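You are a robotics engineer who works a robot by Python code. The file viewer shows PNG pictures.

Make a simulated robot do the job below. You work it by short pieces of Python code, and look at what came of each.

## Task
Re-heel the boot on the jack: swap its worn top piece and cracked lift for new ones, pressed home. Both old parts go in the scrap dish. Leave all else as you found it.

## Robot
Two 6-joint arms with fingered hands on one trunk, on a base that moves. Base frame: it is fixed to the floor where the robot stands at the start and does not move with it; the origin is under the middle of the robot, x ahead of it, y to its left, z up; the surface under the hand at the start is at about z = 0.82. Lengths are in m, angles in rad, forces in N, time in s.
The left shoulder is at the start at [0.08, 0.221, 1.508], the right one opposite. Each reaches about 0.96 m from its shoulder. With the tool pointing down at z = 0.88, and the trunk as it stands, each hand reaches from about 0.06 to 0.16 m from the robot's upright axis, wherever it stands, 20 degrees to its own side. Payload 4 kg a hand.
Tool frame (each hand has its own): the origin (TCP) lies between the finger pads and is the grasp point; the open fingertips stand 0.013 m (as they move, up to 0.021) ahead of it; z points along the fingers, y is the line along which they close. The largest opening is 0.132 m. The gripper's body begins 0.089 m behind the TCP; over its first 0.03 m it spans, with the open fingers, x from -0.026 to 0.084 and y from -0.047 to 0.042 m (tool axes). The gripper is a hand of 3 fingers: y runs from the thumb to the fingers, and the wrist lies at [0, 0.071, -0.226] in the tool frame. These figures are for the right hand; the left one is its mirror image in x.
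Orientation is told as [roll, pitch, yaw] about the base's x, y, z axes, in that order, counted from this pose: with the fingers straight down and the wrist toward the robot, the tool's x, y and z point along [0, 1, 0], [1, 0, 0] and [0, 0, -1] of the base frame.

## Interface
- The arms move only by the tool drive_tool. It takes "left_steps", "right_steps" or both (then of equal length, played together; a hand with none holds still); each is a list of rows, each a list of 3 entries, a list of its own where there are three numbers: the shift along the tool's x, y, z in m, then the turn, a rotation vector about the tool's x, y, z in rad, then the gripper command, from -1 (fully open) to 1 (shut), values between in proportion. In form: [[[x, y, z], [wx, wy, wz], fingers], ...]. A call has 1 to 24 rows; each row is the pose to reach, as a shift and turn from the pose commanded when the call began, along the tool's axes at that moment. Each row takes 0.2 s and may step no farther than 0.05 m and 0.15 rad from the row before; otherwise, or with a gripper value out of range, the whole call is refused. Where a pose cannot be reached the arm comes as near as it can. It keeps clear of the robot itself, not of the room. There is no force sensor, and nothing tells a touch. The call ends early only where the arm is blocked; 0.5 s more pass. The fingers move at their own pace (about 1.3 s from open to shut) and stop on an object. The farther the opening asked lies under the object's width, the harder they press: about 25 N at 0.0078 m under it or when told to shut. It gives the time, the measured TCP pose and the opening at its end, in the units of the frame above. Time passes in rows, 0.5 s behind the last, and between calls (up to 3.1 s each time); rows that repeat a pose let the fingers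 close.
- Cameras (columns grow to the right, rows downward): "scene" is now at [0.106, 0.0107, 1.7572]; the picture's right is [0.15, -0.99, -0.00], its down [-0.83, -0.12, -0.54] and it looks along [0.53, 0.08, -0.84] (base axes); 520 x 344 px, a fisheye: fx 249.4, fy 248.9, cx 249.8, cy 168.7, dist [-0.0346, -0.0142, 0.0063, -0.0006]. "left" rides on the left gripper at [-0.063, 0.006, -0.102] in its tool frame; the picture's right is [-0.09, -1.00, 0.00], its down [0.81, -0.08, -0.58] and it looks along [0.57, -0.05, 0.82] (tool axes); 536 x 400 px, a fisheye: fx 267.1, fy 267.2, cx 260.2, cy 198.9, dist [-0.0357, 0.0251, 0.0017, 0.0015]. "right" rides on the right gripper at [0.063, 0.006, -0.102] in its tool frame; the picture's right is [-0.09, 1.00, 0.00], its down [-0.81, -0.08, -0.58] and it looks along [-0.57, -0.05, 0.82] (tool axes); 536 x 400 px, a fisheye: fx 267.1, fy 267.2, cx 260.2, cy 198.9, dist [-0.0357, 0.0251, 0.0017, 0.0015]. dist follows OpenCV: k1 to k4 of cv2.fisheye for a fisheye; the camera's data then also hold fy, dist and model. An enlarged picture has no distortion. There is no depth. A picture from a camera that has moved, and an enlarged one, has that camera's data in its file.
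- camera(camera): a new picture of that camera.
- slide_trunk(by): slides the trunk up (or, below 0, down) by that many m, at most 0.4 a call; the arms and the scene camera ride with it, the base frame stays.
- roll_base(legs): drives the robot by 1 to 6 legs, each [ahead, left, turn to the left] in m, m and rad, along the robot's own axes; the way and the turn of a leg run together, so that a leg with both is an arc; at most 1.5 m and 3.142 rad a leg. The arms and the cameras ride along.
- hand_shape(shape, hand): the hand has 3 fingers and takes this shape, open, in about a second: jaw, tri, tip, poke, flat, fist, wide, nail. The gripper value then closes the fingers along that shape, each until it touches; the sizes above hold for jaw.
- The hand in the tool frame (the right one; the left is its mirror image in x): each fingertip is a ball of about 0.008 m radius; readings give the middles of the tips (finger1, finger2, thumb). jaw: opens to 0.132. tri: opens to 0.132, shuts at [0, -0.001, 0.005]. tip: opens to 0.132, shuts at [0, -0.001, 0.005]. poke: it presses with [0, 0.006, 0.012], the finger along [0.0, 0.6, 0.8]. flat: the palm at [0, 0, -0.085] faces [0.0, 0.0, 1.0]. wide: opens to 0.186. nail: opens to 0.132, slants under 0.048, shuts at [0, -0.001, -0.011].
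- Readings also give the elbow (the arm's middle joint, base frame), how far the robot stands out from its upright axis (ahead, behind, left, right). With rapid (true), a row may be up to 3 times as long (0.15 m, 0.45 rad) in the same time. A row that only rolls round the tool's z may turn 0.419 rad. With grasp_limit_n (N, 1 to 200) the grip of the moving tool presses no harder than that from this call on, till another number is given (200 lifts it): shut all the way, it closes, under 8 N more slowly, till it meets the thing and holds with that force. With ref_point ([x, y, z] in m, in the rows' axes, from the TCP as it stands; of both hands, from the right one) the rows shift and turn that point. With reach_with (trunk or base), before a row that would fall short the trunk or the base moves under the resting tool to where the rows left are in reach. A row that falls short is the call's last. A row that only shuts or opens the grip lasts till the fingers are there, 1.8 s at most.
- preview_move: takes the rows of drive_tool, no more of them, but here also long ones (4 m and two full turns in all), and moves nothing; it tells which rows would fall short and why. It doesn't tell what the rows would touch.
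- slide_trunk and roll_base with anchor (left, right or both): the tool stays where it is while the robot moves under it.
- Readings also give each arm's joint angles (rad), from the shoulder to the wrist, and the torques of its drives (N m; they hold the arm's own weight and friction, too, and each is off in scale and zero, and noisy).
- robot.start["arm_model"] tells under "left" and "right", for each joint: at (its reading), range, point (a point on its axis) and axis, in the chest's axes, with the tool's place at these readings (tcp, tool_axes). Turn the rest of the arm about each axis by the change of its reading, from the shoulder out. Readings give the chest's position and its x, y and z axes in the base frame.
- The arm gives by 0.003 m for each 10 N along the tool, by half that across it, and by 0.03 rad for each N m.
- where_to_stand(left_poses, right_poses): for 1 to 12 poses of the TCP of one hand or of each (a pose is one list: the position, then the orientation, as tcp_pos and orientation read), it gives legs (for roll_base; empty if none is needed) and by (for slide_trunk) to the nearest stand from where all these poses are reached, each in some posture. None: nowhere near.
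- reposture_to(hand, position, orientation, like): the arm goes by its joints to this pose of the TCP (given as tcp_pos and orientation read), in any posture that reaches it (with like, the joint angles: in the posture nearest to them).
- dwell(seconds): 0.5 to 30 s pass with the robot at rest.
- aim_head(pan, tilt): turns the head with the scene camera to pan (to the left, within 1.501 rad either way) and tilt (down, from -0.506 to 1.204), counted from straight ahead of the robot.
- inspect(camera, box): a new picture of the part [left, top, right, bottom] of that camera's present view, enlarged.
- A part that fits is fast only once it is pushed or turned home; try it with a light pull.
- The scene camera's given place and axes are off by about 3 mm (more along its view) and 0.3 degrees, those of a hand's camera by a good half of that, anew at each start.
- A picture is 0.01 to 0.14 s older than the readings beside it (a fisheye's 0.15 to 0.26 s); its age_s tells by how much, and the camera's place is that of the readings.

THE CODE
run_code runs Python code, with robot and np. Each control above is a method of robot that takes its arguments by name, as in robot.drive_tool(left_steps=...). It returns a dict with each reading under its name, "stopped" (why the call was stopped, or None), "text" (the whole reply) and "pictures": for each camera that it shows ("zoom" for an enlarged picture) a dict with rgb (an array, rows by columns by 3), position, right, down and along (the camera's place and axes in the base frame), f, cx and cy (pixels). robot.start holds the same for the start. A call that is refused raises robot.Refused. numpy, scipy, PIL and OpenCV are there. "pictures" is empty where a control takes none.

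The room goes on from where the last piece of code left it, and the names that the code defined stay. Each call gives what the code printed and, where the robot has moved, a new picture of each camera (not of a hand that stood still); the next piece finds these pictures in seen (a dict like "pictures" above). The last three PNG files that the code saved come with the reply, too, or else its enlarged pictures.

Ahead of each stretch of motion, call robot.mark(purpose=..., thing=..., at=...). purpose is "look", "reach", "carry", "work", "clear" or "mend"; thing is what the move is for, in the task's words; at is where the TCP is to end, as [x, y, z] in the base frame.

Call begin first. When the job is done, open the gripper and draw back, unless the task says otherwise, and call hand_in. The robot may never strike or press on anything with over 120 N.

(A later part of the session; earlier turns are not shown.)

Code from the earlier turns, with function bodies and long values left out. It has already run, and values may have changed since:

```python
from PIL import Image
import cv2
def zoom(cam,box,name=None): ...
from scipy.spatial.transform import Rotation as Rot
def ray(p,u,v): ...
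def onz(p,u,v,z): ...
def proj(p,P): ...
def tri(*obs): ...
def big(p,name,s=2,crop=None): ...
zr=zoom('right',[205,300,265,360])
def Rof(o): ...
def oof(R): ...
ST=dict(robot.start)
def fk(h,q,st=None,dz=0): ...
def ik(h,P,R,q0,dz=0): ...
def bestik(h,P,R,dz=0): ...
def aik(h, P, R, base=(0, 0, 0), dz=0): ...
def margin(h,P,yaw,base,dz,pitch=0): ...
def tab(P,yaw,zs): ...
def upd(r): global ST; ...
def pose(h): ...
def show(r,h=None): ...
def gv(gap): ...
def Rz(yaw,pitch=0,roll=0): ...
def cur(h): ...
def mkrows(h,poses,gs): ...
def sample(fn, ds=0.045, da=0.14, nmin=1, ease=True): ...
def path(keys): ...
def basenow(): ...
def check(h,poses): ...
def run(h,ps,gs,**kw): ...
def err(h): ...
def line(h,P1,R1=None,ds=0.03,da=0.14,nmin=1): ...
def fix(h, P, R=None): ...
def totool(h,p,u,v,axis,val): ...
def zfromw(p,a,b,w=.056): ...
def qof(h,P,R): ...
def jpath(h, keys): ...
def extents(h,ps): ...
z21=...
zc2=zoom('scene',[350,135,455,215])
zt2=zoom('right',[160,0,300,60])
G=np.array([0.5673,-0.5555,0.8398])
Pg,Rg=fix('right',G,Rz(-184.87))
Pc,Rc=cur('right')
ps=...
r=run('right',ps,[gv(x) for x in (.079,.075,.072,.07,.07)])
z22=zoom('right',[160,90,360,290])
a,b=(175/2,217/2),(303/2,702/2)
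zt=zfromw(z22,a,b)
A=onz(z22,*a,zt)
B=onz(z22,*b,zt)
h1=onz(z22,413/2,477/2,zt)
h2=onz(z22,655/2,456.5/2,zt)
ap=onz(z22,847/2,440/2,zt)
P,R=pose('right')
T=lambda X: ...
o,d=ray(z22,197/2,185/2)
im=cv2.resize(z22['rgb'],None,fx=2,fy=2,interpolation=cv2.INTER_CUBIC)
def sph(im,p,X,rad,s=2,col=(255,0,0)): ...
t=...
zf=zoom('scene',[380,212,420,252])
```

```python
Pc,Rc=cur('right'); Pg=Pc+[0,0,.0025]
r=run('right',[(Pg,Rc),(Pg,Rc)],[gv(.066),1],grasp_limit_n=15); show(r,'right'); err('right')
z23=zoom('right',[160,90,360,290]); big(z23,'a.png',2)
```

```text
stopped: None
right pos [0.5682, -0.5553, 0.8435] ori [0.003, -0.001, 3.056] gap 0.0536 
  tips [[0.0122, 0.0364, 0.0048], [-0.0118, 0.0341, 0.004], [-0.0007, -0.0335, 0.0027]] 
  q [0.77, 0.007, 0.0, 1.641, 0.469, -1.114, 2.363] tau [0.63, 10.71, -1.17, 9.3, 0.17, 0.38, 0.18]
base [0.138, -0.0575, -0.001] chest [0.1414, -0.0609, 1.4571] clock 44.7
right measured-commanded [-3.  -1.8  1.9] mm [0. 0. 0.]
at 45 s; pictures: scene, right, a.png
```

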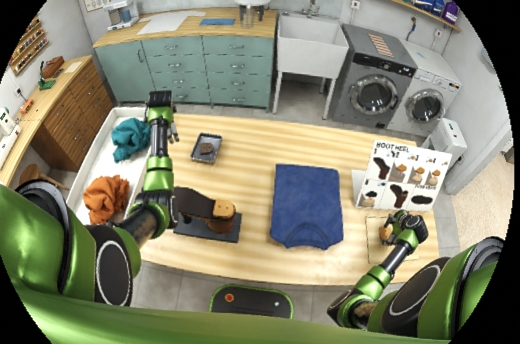

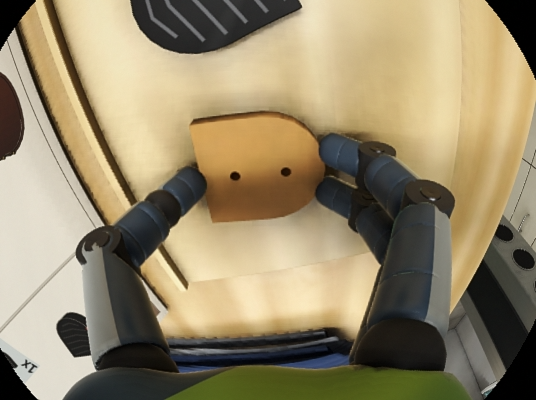

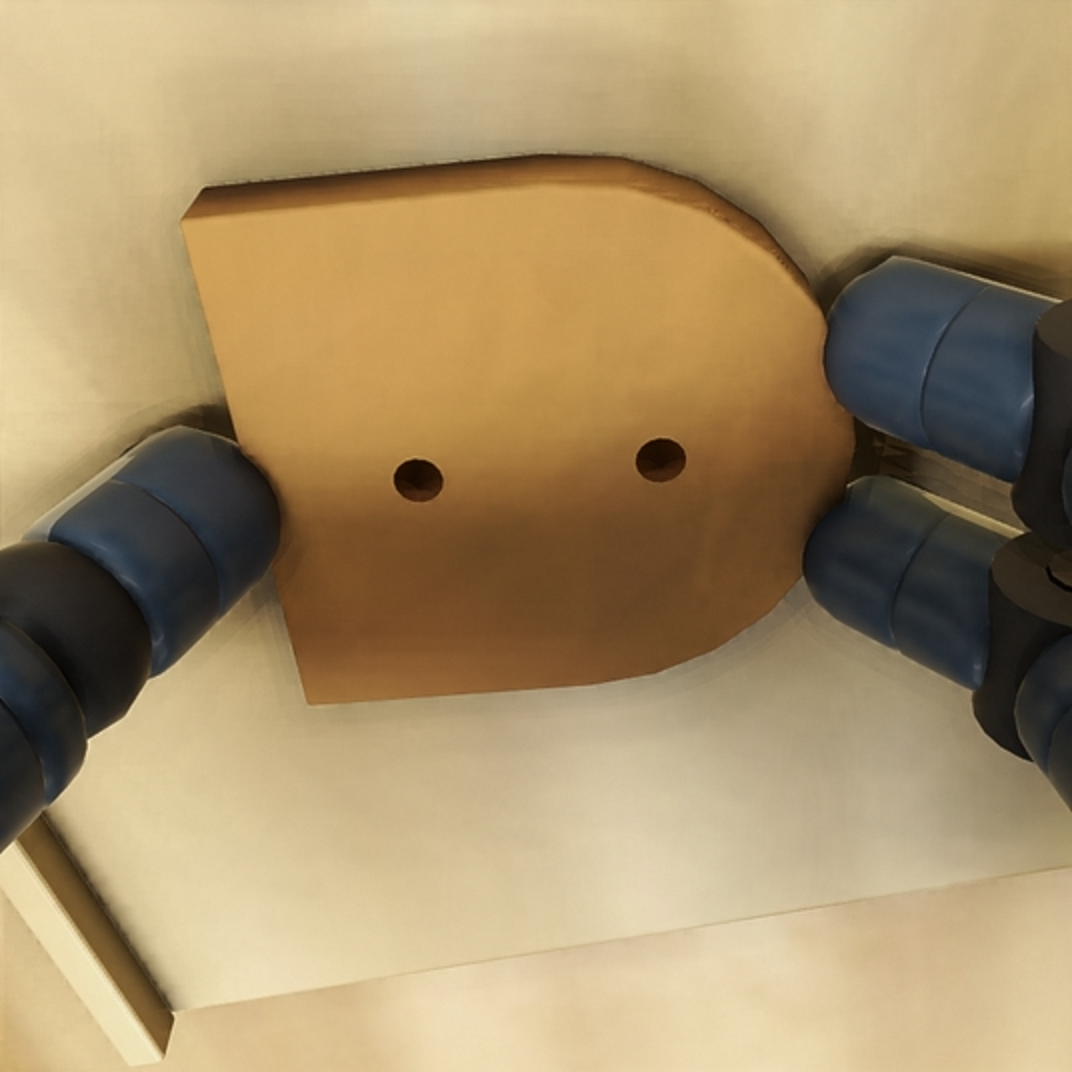

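```python
robot.mark(purpose='carry',thing='new lift',at=[0.567,-0.5555,0.868])
r=run('right',[(Pg+[0,0,d],Rc) for d in (.004,.010,.018,.026)],1); show(r,'right'); err('right')
z24=zoom('right',[160,90,360,290]); big(z24,'a.png',2)
```

```text
stopped: None
right pos [0.566, -0.5539, 0.8678] ori [0.003, -0.001, 3.056] gap 0.0467 
  tips [[0.0123, 0.0309, 0.0042], [-0.0115, 0.03, 0.0042], [-0.0004, -0.03, 0.0032]] 
  q [0.768, 0.002, 0.0, 1.716, 0.454, -1.176, 2.4] tau [0.03, 12.65, -0.88, 9.21, 0.14, 0.38, 0.23]
base [0.138, -0.0575, -0.001] chest [0.1415, -0.0611, 1.457] clock 45.9
right measured-commanded [-5.2 -0.4  0.2] mm [0. 0. 0.]
at 46 s; pictures: scene, right, a.png
```

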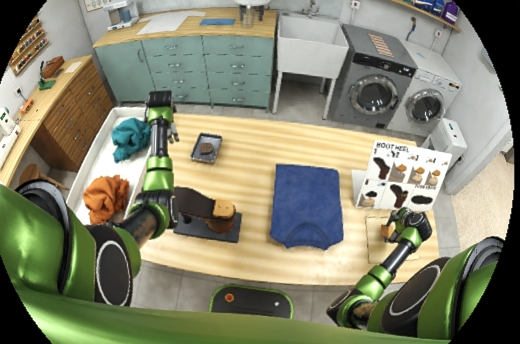

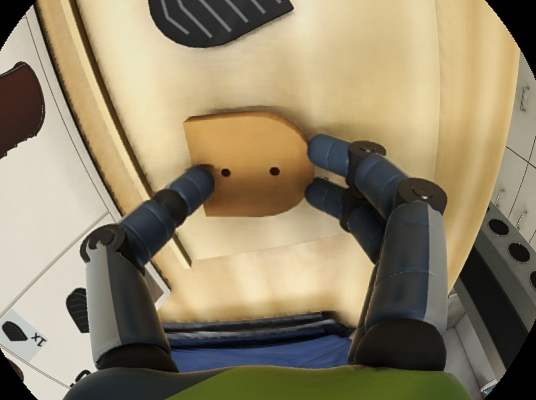

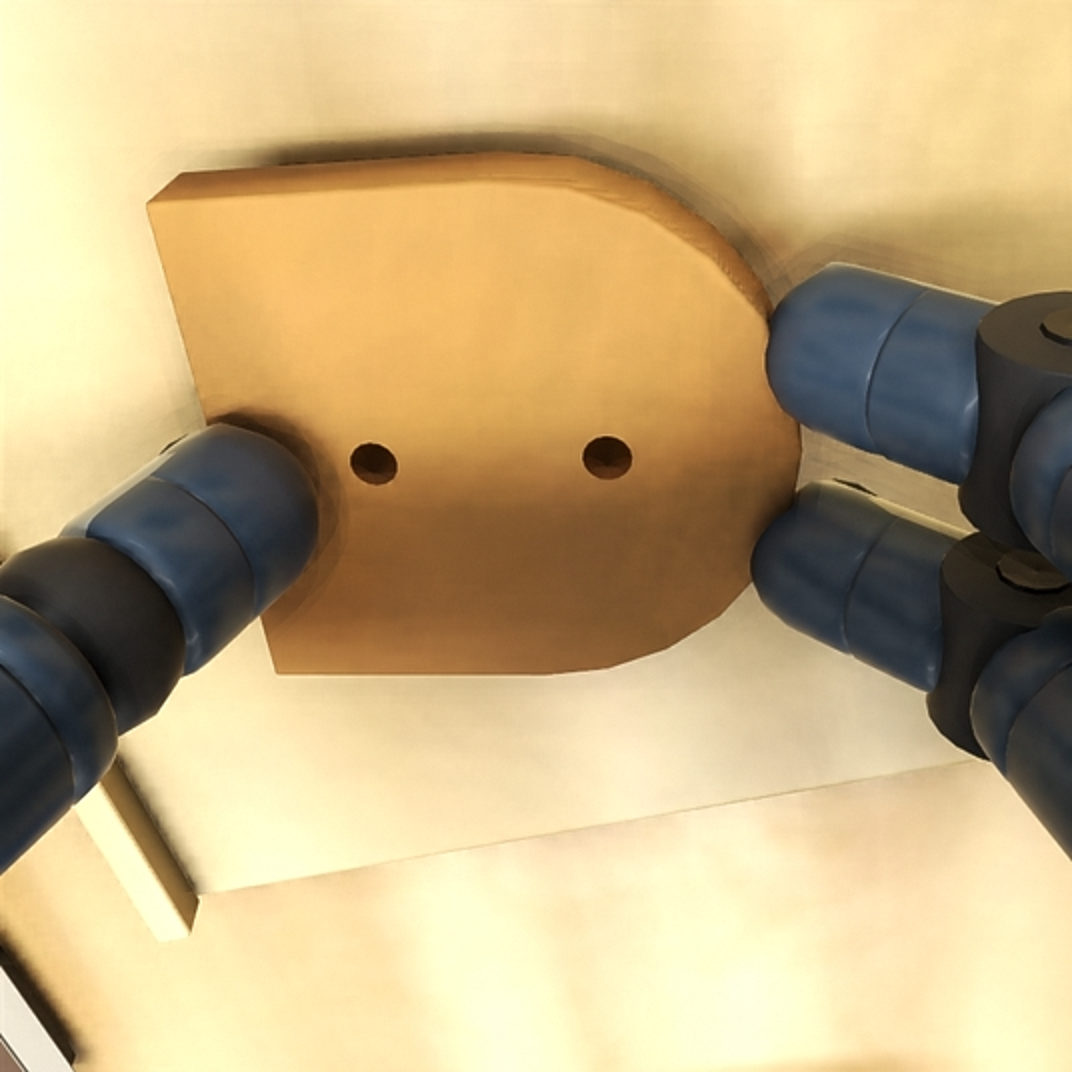

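```python
pl=robot.camera(camera='left')['pictures']['left']
P,R=pose('right'); uv=proj(pl,P); print(uv)
u,v=int(uv[0]),int(uv[1])
zz=zoom('left',[max(u-25,0),v-25,u+25,v+25]); big(zz,'a.png',2); print({a:b for a,b in zz.items() if a!='rgb'})
zz2=zoom('scene',[378,210,418,250]); big(zz2,'b.png',1.5)
z25=zoom('right',[160,90,360,290]); big(z25,'c.png',1.5)
```

```text
[ 27.7509 319.8912]
{'position': array([0.7775, 0.4014, 1.0946]), 'right': array([ 0.7974,  0.6034, -0.0033]), 'down': array([ 0.4955, -0.6515,  0.5745]), 'along': array([ 0.3445, -0.4598, -0.8185]), 'f': 792.0, 'cx': 1384.2, 'cy': -314.5, 'age_s': 0.161}
at 46 s; pictures: a.png, b.png, c.png
```

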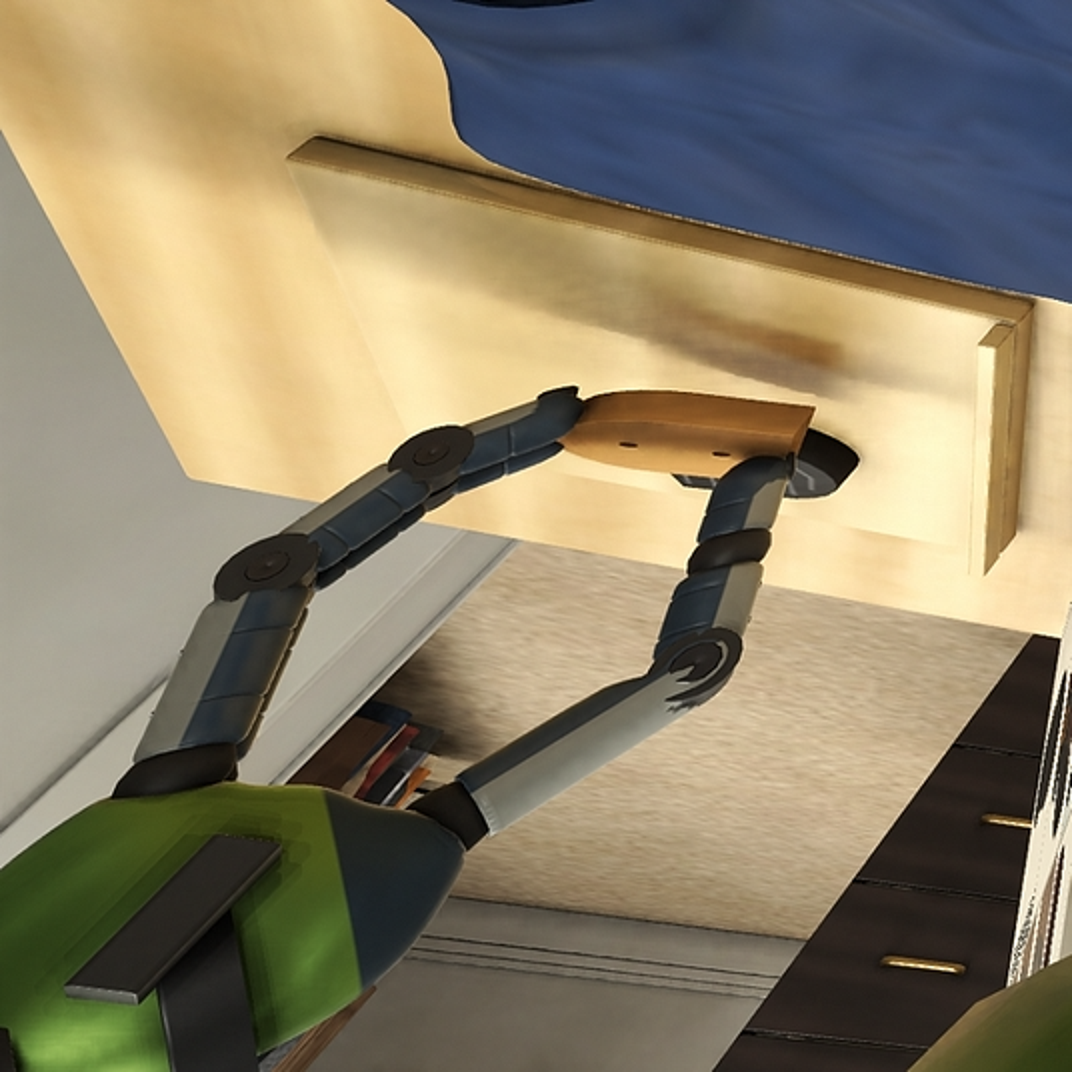

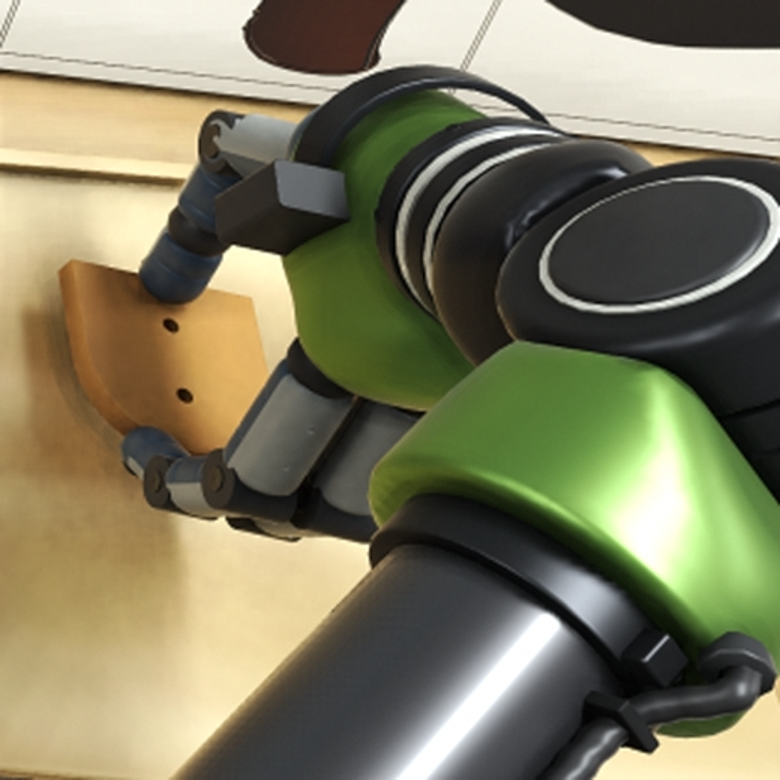

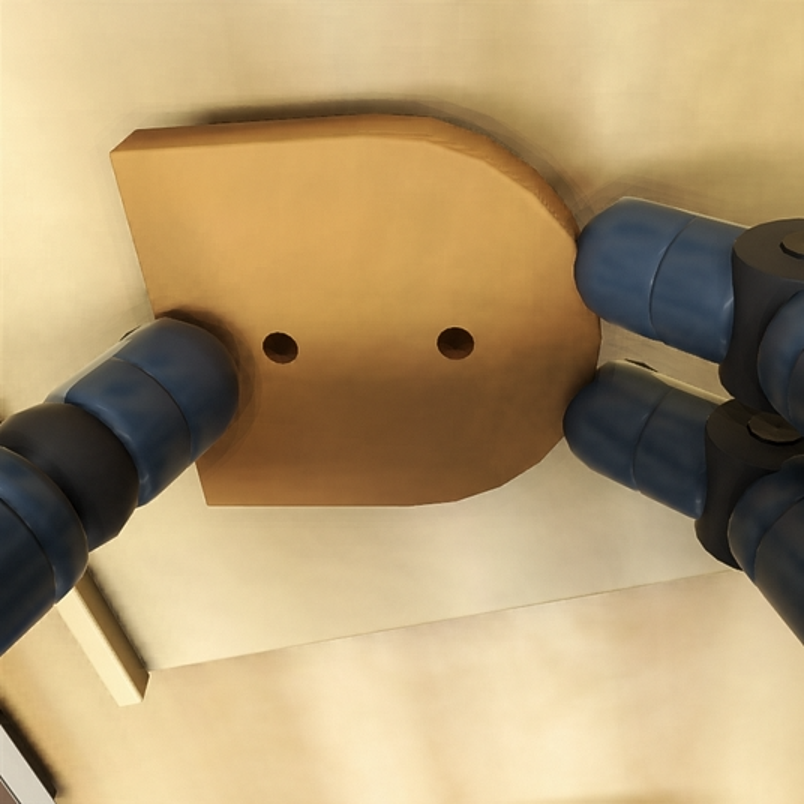

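```python
def rect(p,C,half=.06,N=1000,up=(0,0,1)):
    o=np.array(p['position']); d=np.array(C)-o; D=np.linalg.norm(d); d/=D
    rt=np.cross(d,up); rt/=np.linalg.norm(rt); dn=np.cross(d,rt); f=N/2*D/half
    V={'position':o,'right':rt,'down':dn,'along':d,'f':f,'cx':N/2,'cy':N/2}
    K=np.array([[p['f'],0,p['cx']],[0,p['f'],p['cy']],[0,0,1]]); Kv=np.array([[f,0,N/2],[0,f,N/2],[0,0,1]])
    H=K@np.array([p['right'],p['down'],p['along']])@np.array([rt,dn,d]).T@np.linalg.inv(Kv)
    V['rgb']=cv2.warpPerspective(p['rgb'],H,(N,N),flags=cv2.INTER_CUBIC|cv2.WARP_INVERSE_MAP); return V
zz=zoom('left',[12,305,44,337])
V=rect(zz,P,.06); im=V['rgb'].copy()
for t in ST['right_fingertips']: sph(im,V,P+R@np.array(t),.008,s=1)
Image.fromarray(im).save('a.png')
```

```text
at 46 s; pictures: a.png
```

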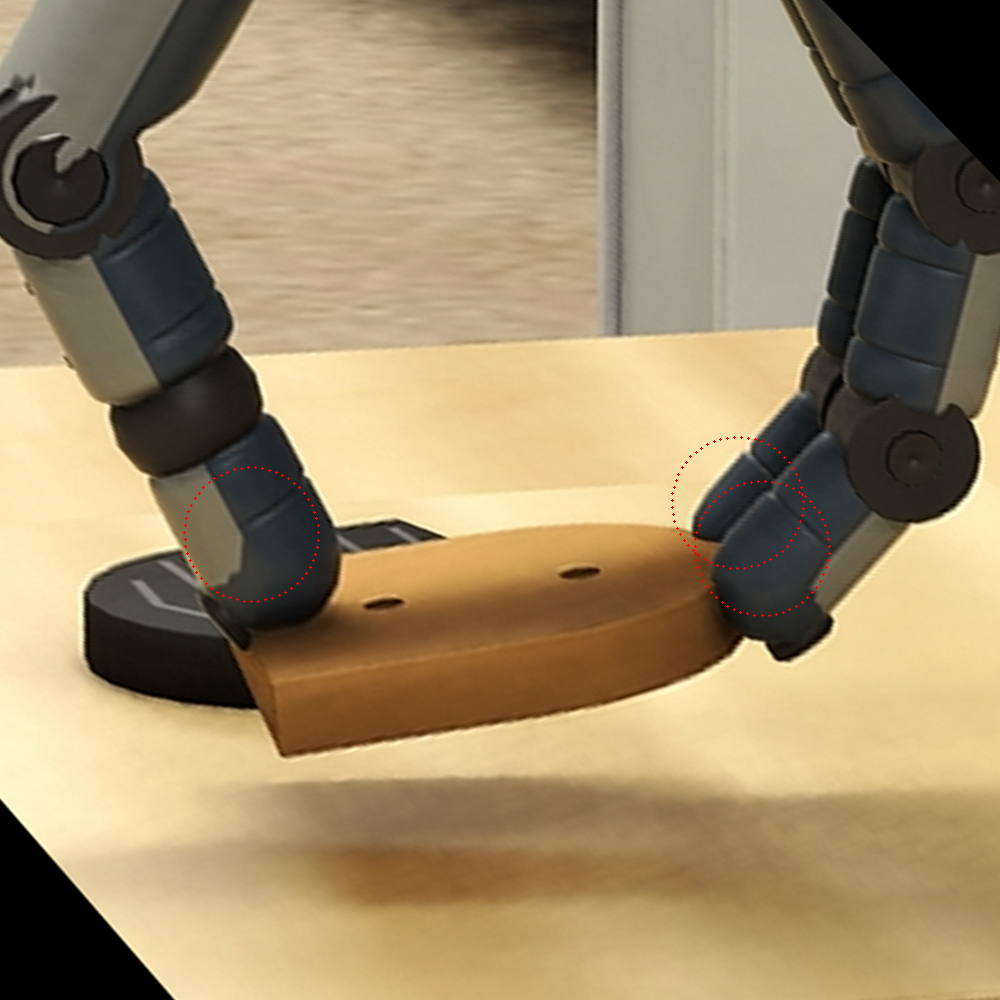

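```python
robot.mark(purpose='mend',thing='new lift',at=[0.568,-0.5555,0.848])
Pc,Rc=cur('right'); Ps=Pc+[0,0,-0.0195]
Rt=Rot.from_rotvec(np.array([np.sin(np.radians(4.87)),np.cos(np.radians(4.87)),0])*0.028).as_matrix()@Rc
ps=[(Pc+[0,0,-.009],Rc),(Pc+[0,0,-.016],Rc),(Ps,Rc),(Ps,Rc),(Ps+[.003,0,0],Rt)]
r=run('right',ps,[1,1,1,gv(.072),gv(.072)]); show(r,'right'); err('right')
z26=zoom('right',[160,90,360,290]); big(z26,'a.png',2)
def side(name='b.png',half=.06):
    P,R=pose('right'); uv=proj(pl,P); u,v=int(uv[0]),int(uv[1])
    V=rect(zoom('left',[u-16,v-16,u+16,v+16]),P,half); Image.fromarray(V['rgb']).save(name); return V
V=side()
```

```text
stopped: None
right pos [0.5706, -0.5533, 0.852] ori [0.011, -0.018, 3.058] gap 0.0768 
  tips [[0.0118, 0.0441, 0.0056], [-0.0125, 0.0451, 0.0063], [0.0003, -0.0491, 0.0051]] 
  q [0.752, 0.017, 0.0, 1.651, 0.435, -1.136, 2.398] tau [0.4, 9.15, -0.37, 7.35, -0.17, 0.1, 0.22]
base [0.138, -0.0575, -0.001] chest [0.1414, -0.0607, 1.4571] clock 48.2
right measured-commanded [-3.6  0.2  3.9] mm [-0.0089 -0.0103  0.0022]
at 48 s; pictures: scene, right, a.png, b.png
```

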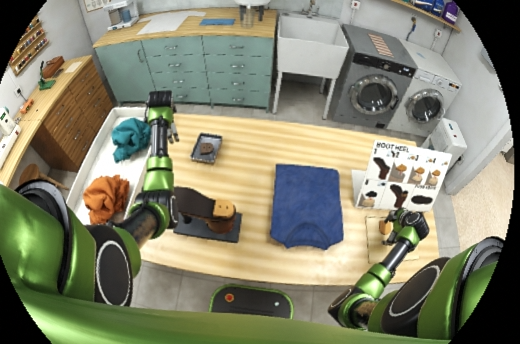

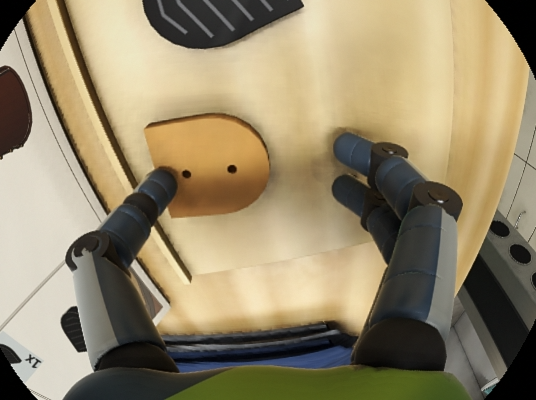

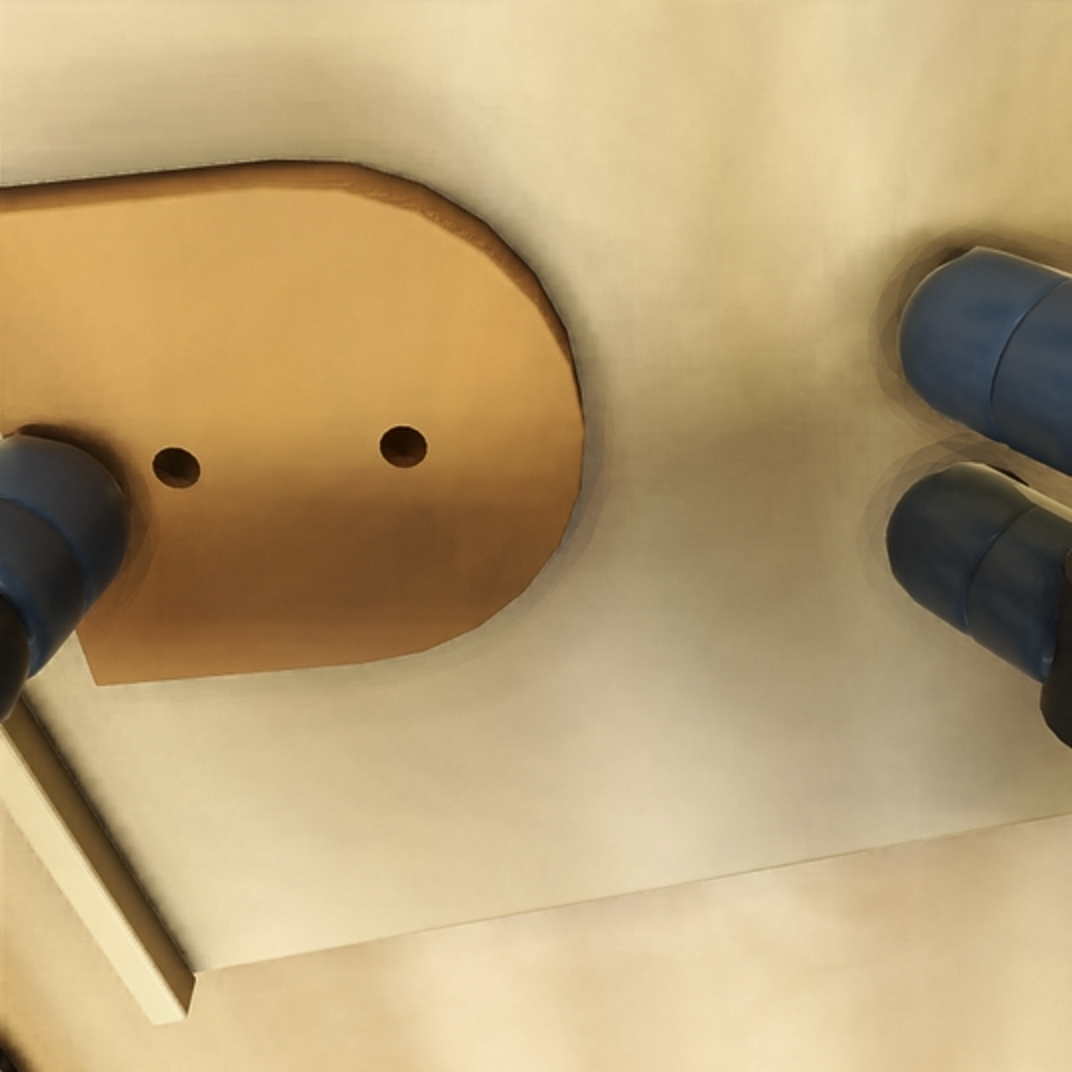

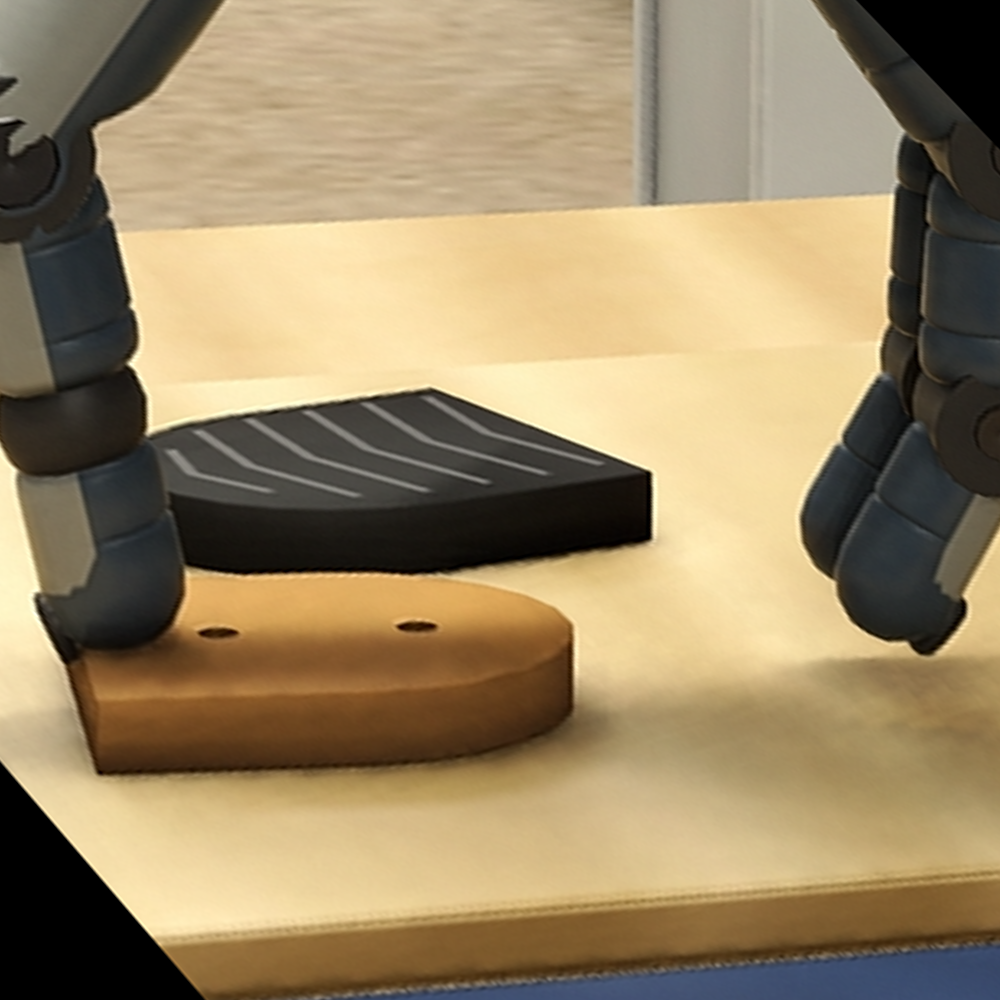

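```python
z27=zoom('right',[120,90,300,270]); big(z27,'a.png',2)
h1=onz(z26,177/2,468/2,.8356);h2=onz(z26,403.5/2,446.5/2,.8356); print(h1,h2,np.linalg.norm(h1-h2),np.degrees(np.arctan2(*(h1-h2)[[1,0]])))
print('lip',onz(z26,195/2,972/2,.8264),onz(z26,20/2,690/2,.8264),onz(z22,172/2,1012/2,.8264))
```

```text
[ 0.61   -0.5568  0.8356] [ 0.5859 -0.5548  0.8356] 0.024140889026351985 -4.850619931488736
lip [ 0.6403 -0.4682  0.8264] [ 0.644  -0.5253  0.8264] [ 0.6393 -0.4674  0.8264]
at 48 s; pictures: a.png
```

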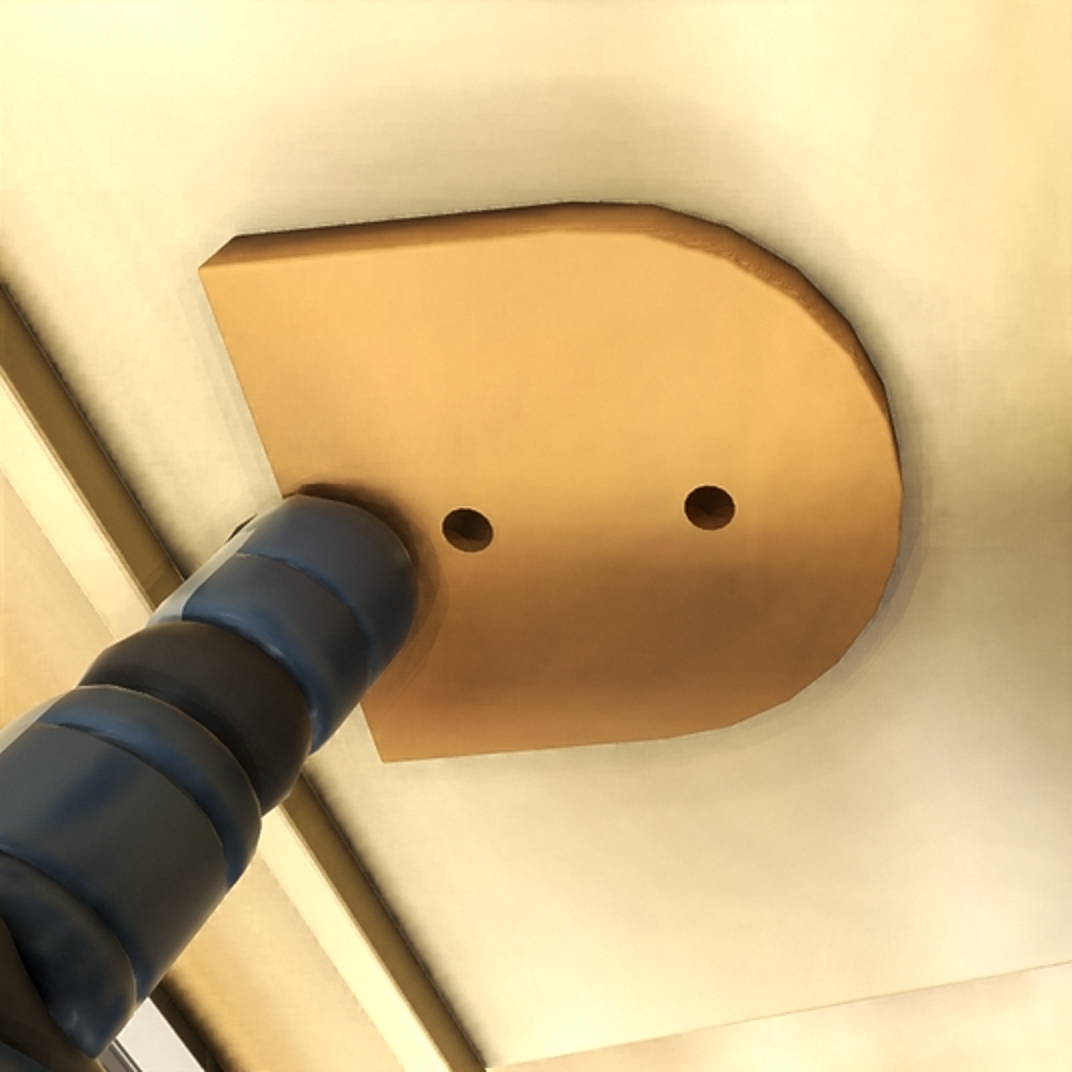

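```python
robot.mark(purpose='mend',thing='new lift',at=[0.572,-0.554,0.857])
Pc,Rc=cur('right'); ax=np.array([np.cos(np.radians(4.85)),-np.sin(np.radians(4.85)),0])
Rt=Rot.from_rotvec(np.array([np.sin(np.radians(4.87)),np.cos(np.radians(4.87)),0])*0.012).as_matrix()@Rc
up=np.array([0,0,1.])
ps=[(Pc-ax*.007+up*.001,Rc),(Pc-ax*.017+up*.001,Rc),(Pc-ax*.025+up*.001,Rc),(Pc-ax*.025+up*.009,Rc),(Pc-ax*.018+up*.012,Rt),(Pc-ax*.002+up*.011,Rt),(Pc+ax*.001+up*.009,Rt)]
r=run('right',ps,gv(.072)); show(r,'right'); err('right')
z28=zoom('right',[160,80,360,280]); big(z28,'a.png',2); V=side()
```

```text
stopped: None
right pos [0.5712, -0.555, 0.8591] ori [0.005, -0.038, 3.053] gap 0.0717 
  tips [[0.0118, 0.0441, 0.0056], [-0.0125, 0.0451, 0.0063], [0.0, -0.045, 0.0038]] 
  q [0.745, 0.031, 0.0, 1.662, 0.417, -1.171, 2.421] tau [0.35, 13.78, -0.62, 8.69, 0.26, 0.47, 0.12]
base [0.138, -0.0575, -0.001] chest [0.1419, -0.0613, 1.4571] clock 50.1
right measured-commanded [-4.  -1.4  2. ] mm [-0.0022 -0.0028 -0.0029]
at 50 s; pictures: scene, right, a.png, b.png
```

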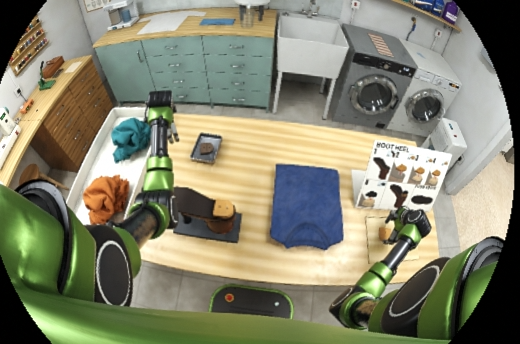

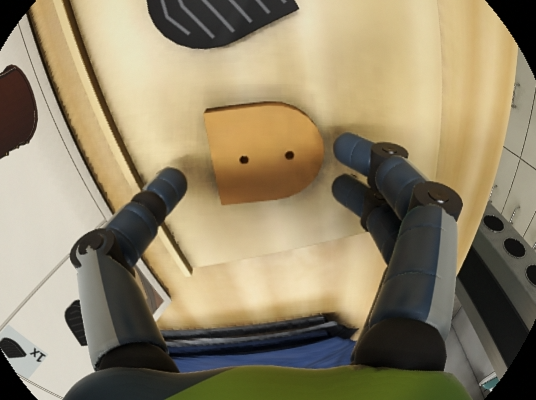

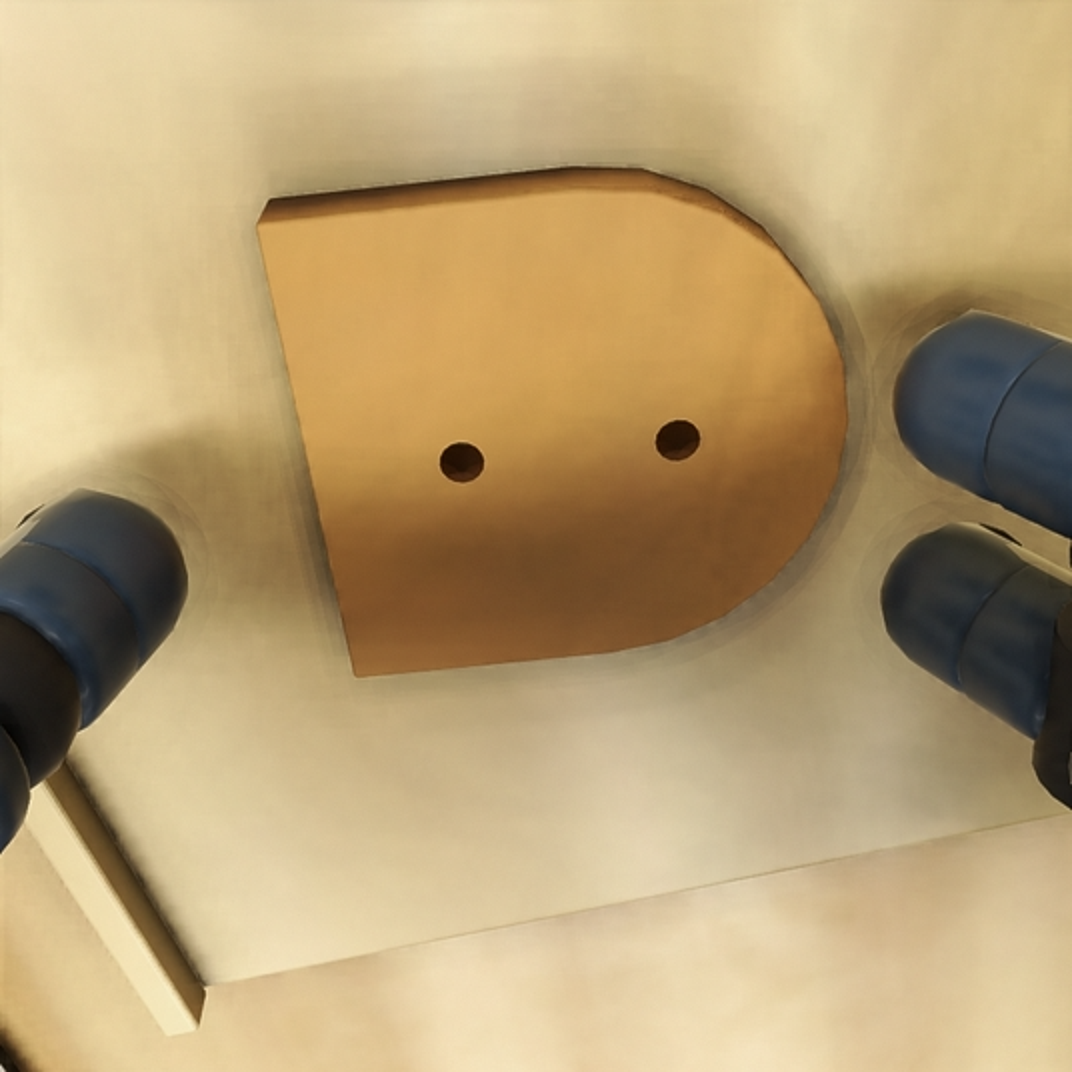

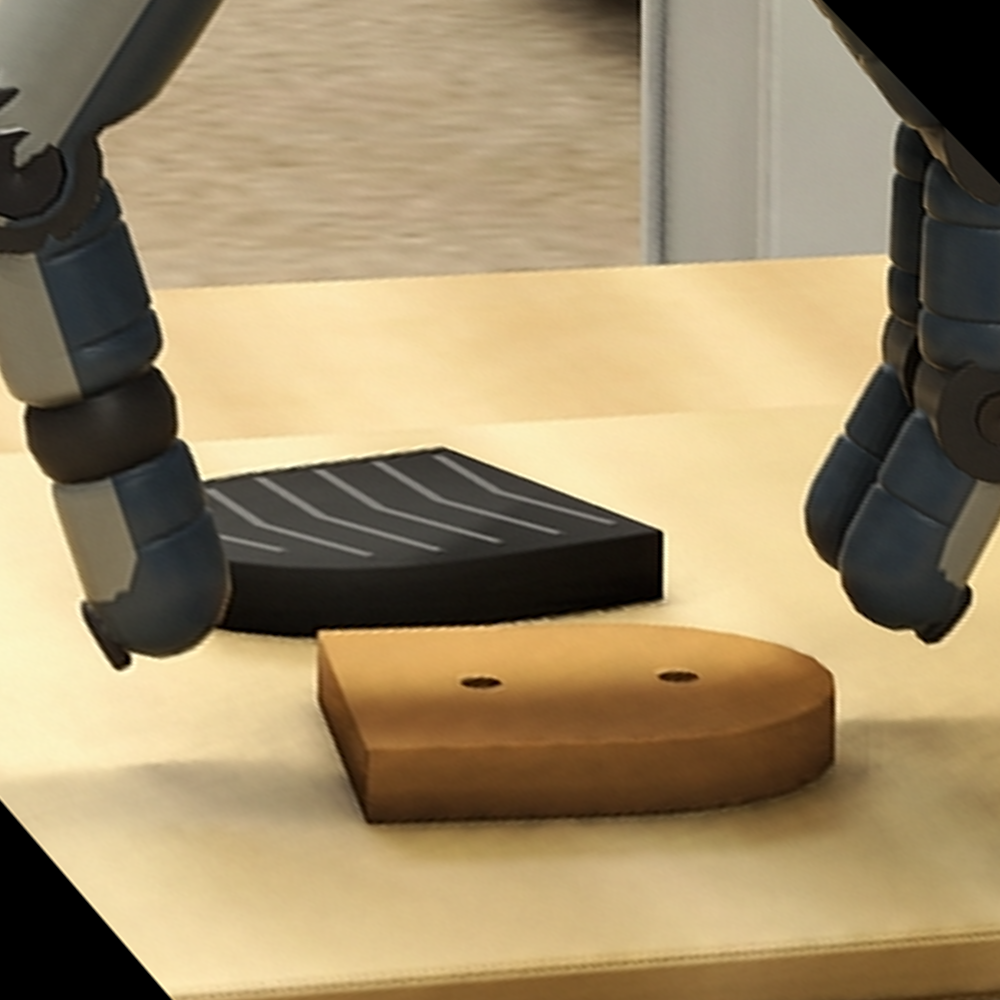

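```python
a,b=(257/2,224/2),(355/2,677/2); zt=zfromw(z28,a,b); A=onz(z28,*a,zt);B=onz(z28,*b,zt); M=(A+B)/2
h1=onz(z28,462/2,462/2,zt);h2=onz(z28,677.5/2,440/2,zt); yw=np.degrees(np.arctan2(*(h1-h2)[[1,0]])); print(zt,M,h1,h2,yw)
def Rtilt(yaw,t):
    R=Rz(yaw); return Rot.from_rotvec(-R[:,0]*t).as_matrix()@R
Rg0=Rtilt(-180+yw,0.018); print('thumb side dz per m',(-Rg0[:,1])[2])
G=(h1+h2)/2; G[2]=0.8435-0.0018; G[:2]+=[-.0003,.0005]
robot.mark(purpose='reach',thing='new lift',at=list(map(float,G)))
Pm,Rm=pose('right'); Pc,Rc=cur('right'); Pg=G+np.array([.004,.0015,-.001]); Rg=Rg0@Rm.T@Rc
print(Pg-Pc)
ps=[(np.r_[Pg[:2],Pc[2]-.003],Rg),(Pg+[0,0,.005],Rg),(Pg,Rg),(Pg,Rg),(Pg,Rg)]
r=run('right',ps,[gv(.07),gv(.068),gv(.067),gv(.067),1],grasp_limit_n=6); show(r,'right'); err('right')
z29=zoom('right',[160,90,360,290]); big(z29,'a.png',2); V=side()
```

```text
0.8338154338614757 [ 0.5979 -0.5566  0.8338] [ 0.5811 -0.555   0.8338] [ 0.557  -0.5529  0.8338] -4.96653750500329
thumb side dz per m -0.017999028015746283
[-0.0025  0.0016 -0.0164]
stopped: None
right pos [0.5708, -0.5535, 0.8448] ori [0.003, -0.019, 3.058] gap 0.0537 
  tips [[0.0126, 0.0346, 0.0047], [-0.0118, 0.0332, 0.0058], [-0.0004, -0.0368, 0.0045]] 
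  q [0.756, 0.016, 0.0, 1.632, 0.449, -1.121, 2.386] tau [0.44, 10.18, -0.6, 8.23, -0.18, 0.12, 0.23]
base [0.138, -0.0575, -0.001] chest [0.1417, -0.0609, 1.4571] clock 52.3
right measured-commanded [-1.9 -1.5  4.1] mm [-0.0051 -0.0016  0.0002]
at 52 s; pictures: scene, right, a.png, b.png
```

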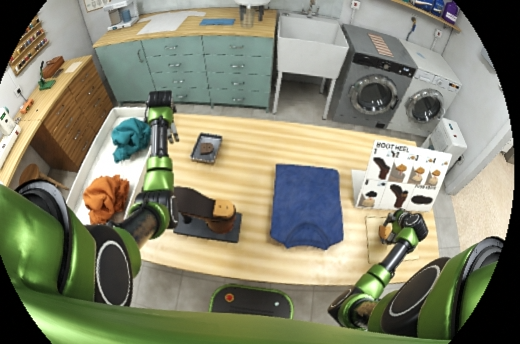

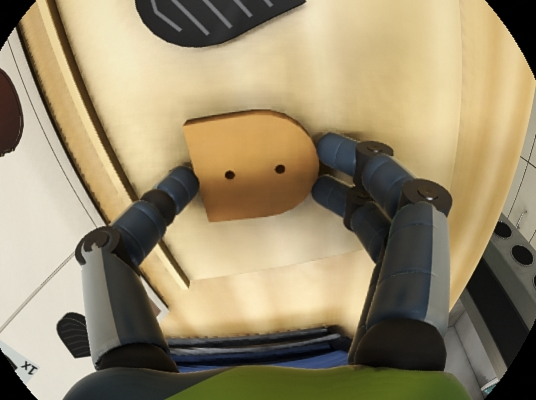

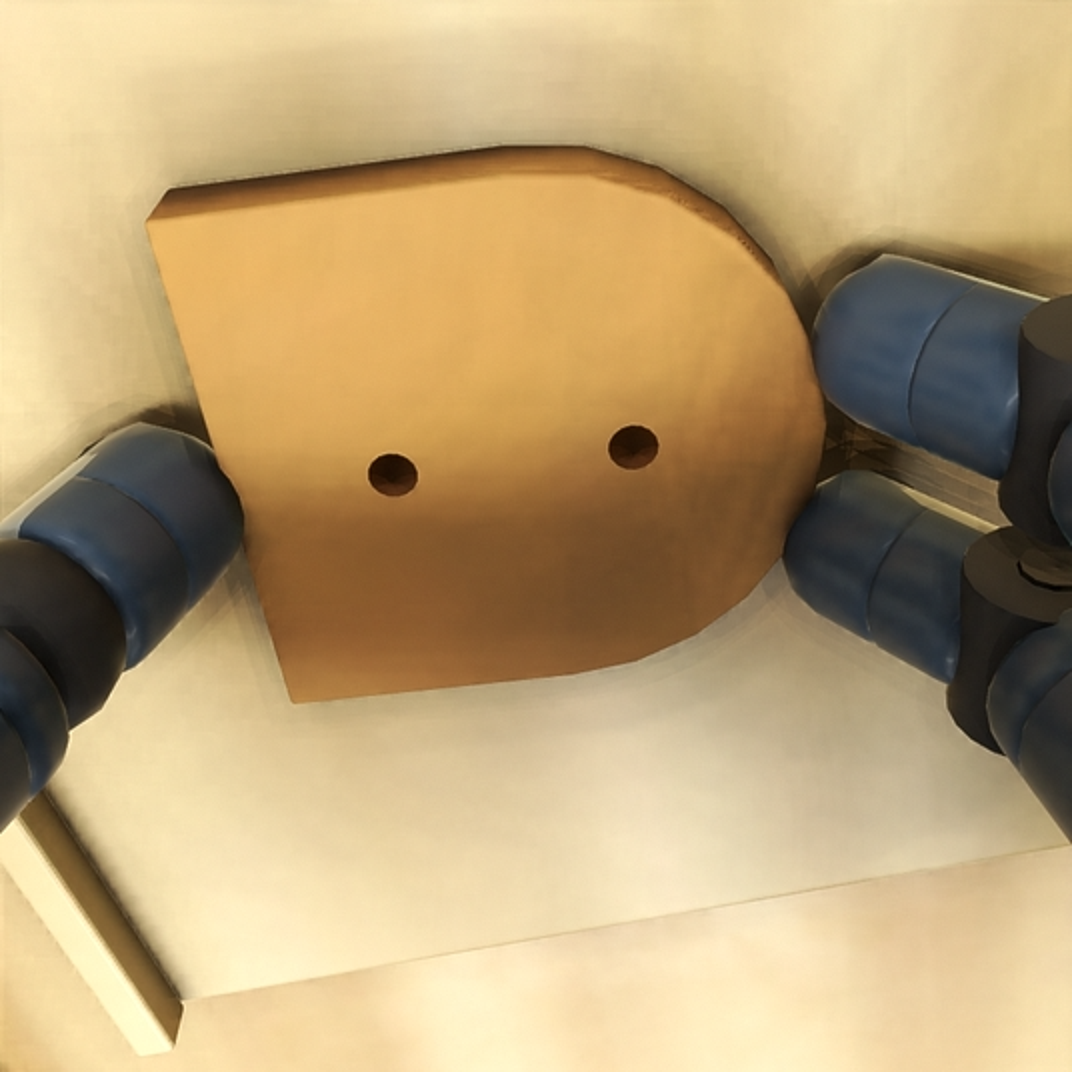

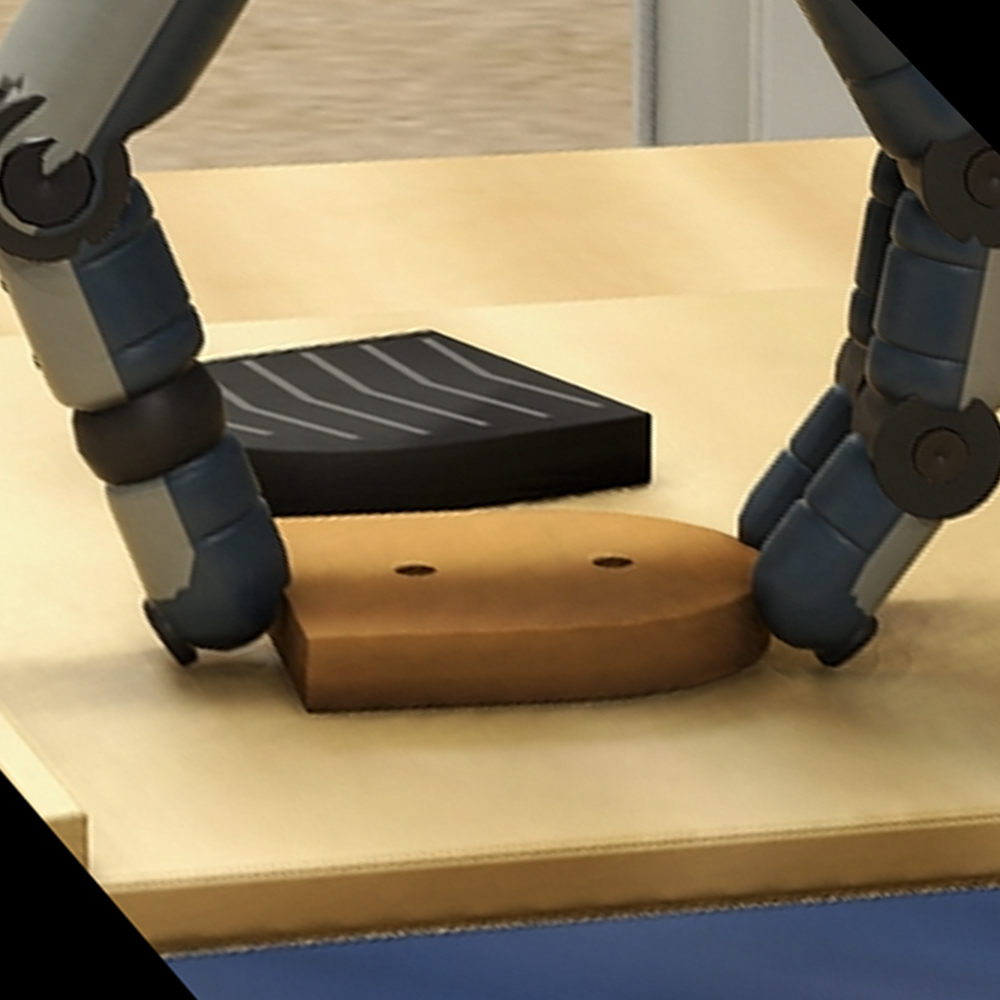

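```python
robot.mark(purpose='carry',thing='new lift',at=[0.569,-0.5535,0.866])
Pc,Rc=cur('right'); PICK_R=pose('right')[1]
r=run('right',[(Pc+[0,0,d],Rc) for d in (.004,.009,.016,.024)],1); show(r,'right'); err('right')
z30=zoom('right',[160,90,360,290]); big(z30,'a.png',2); V=side()
```

```text
stopped: None
right pos [0.5682, -0.553, 0.8665] ori [-0.001, -0.023, 3.055] gap 0.0537 
  tips [[0.0126, 0.0346, 0.0047], [-0.0115, 0.033, 0.0054], [-0.0004, -0.0368, 0.0045]] 
  q [0.757, 0.016, 0.0, 1.698, 0.433, -1.185, 2.417] tau [0.3, 13.32, -1.14, 9.47, 0.12, 0.44, 0.26]
base [0.138, -0.0575, -0.001] chest [0.1416, -0.0611, 1.457] clock 53.6
right measured-commanded [-4.5 -1.   1.8] mm [-0.0007  0.0021 -0.0029]
at 54 s; pictures: scene, right, a.png, b.png
```

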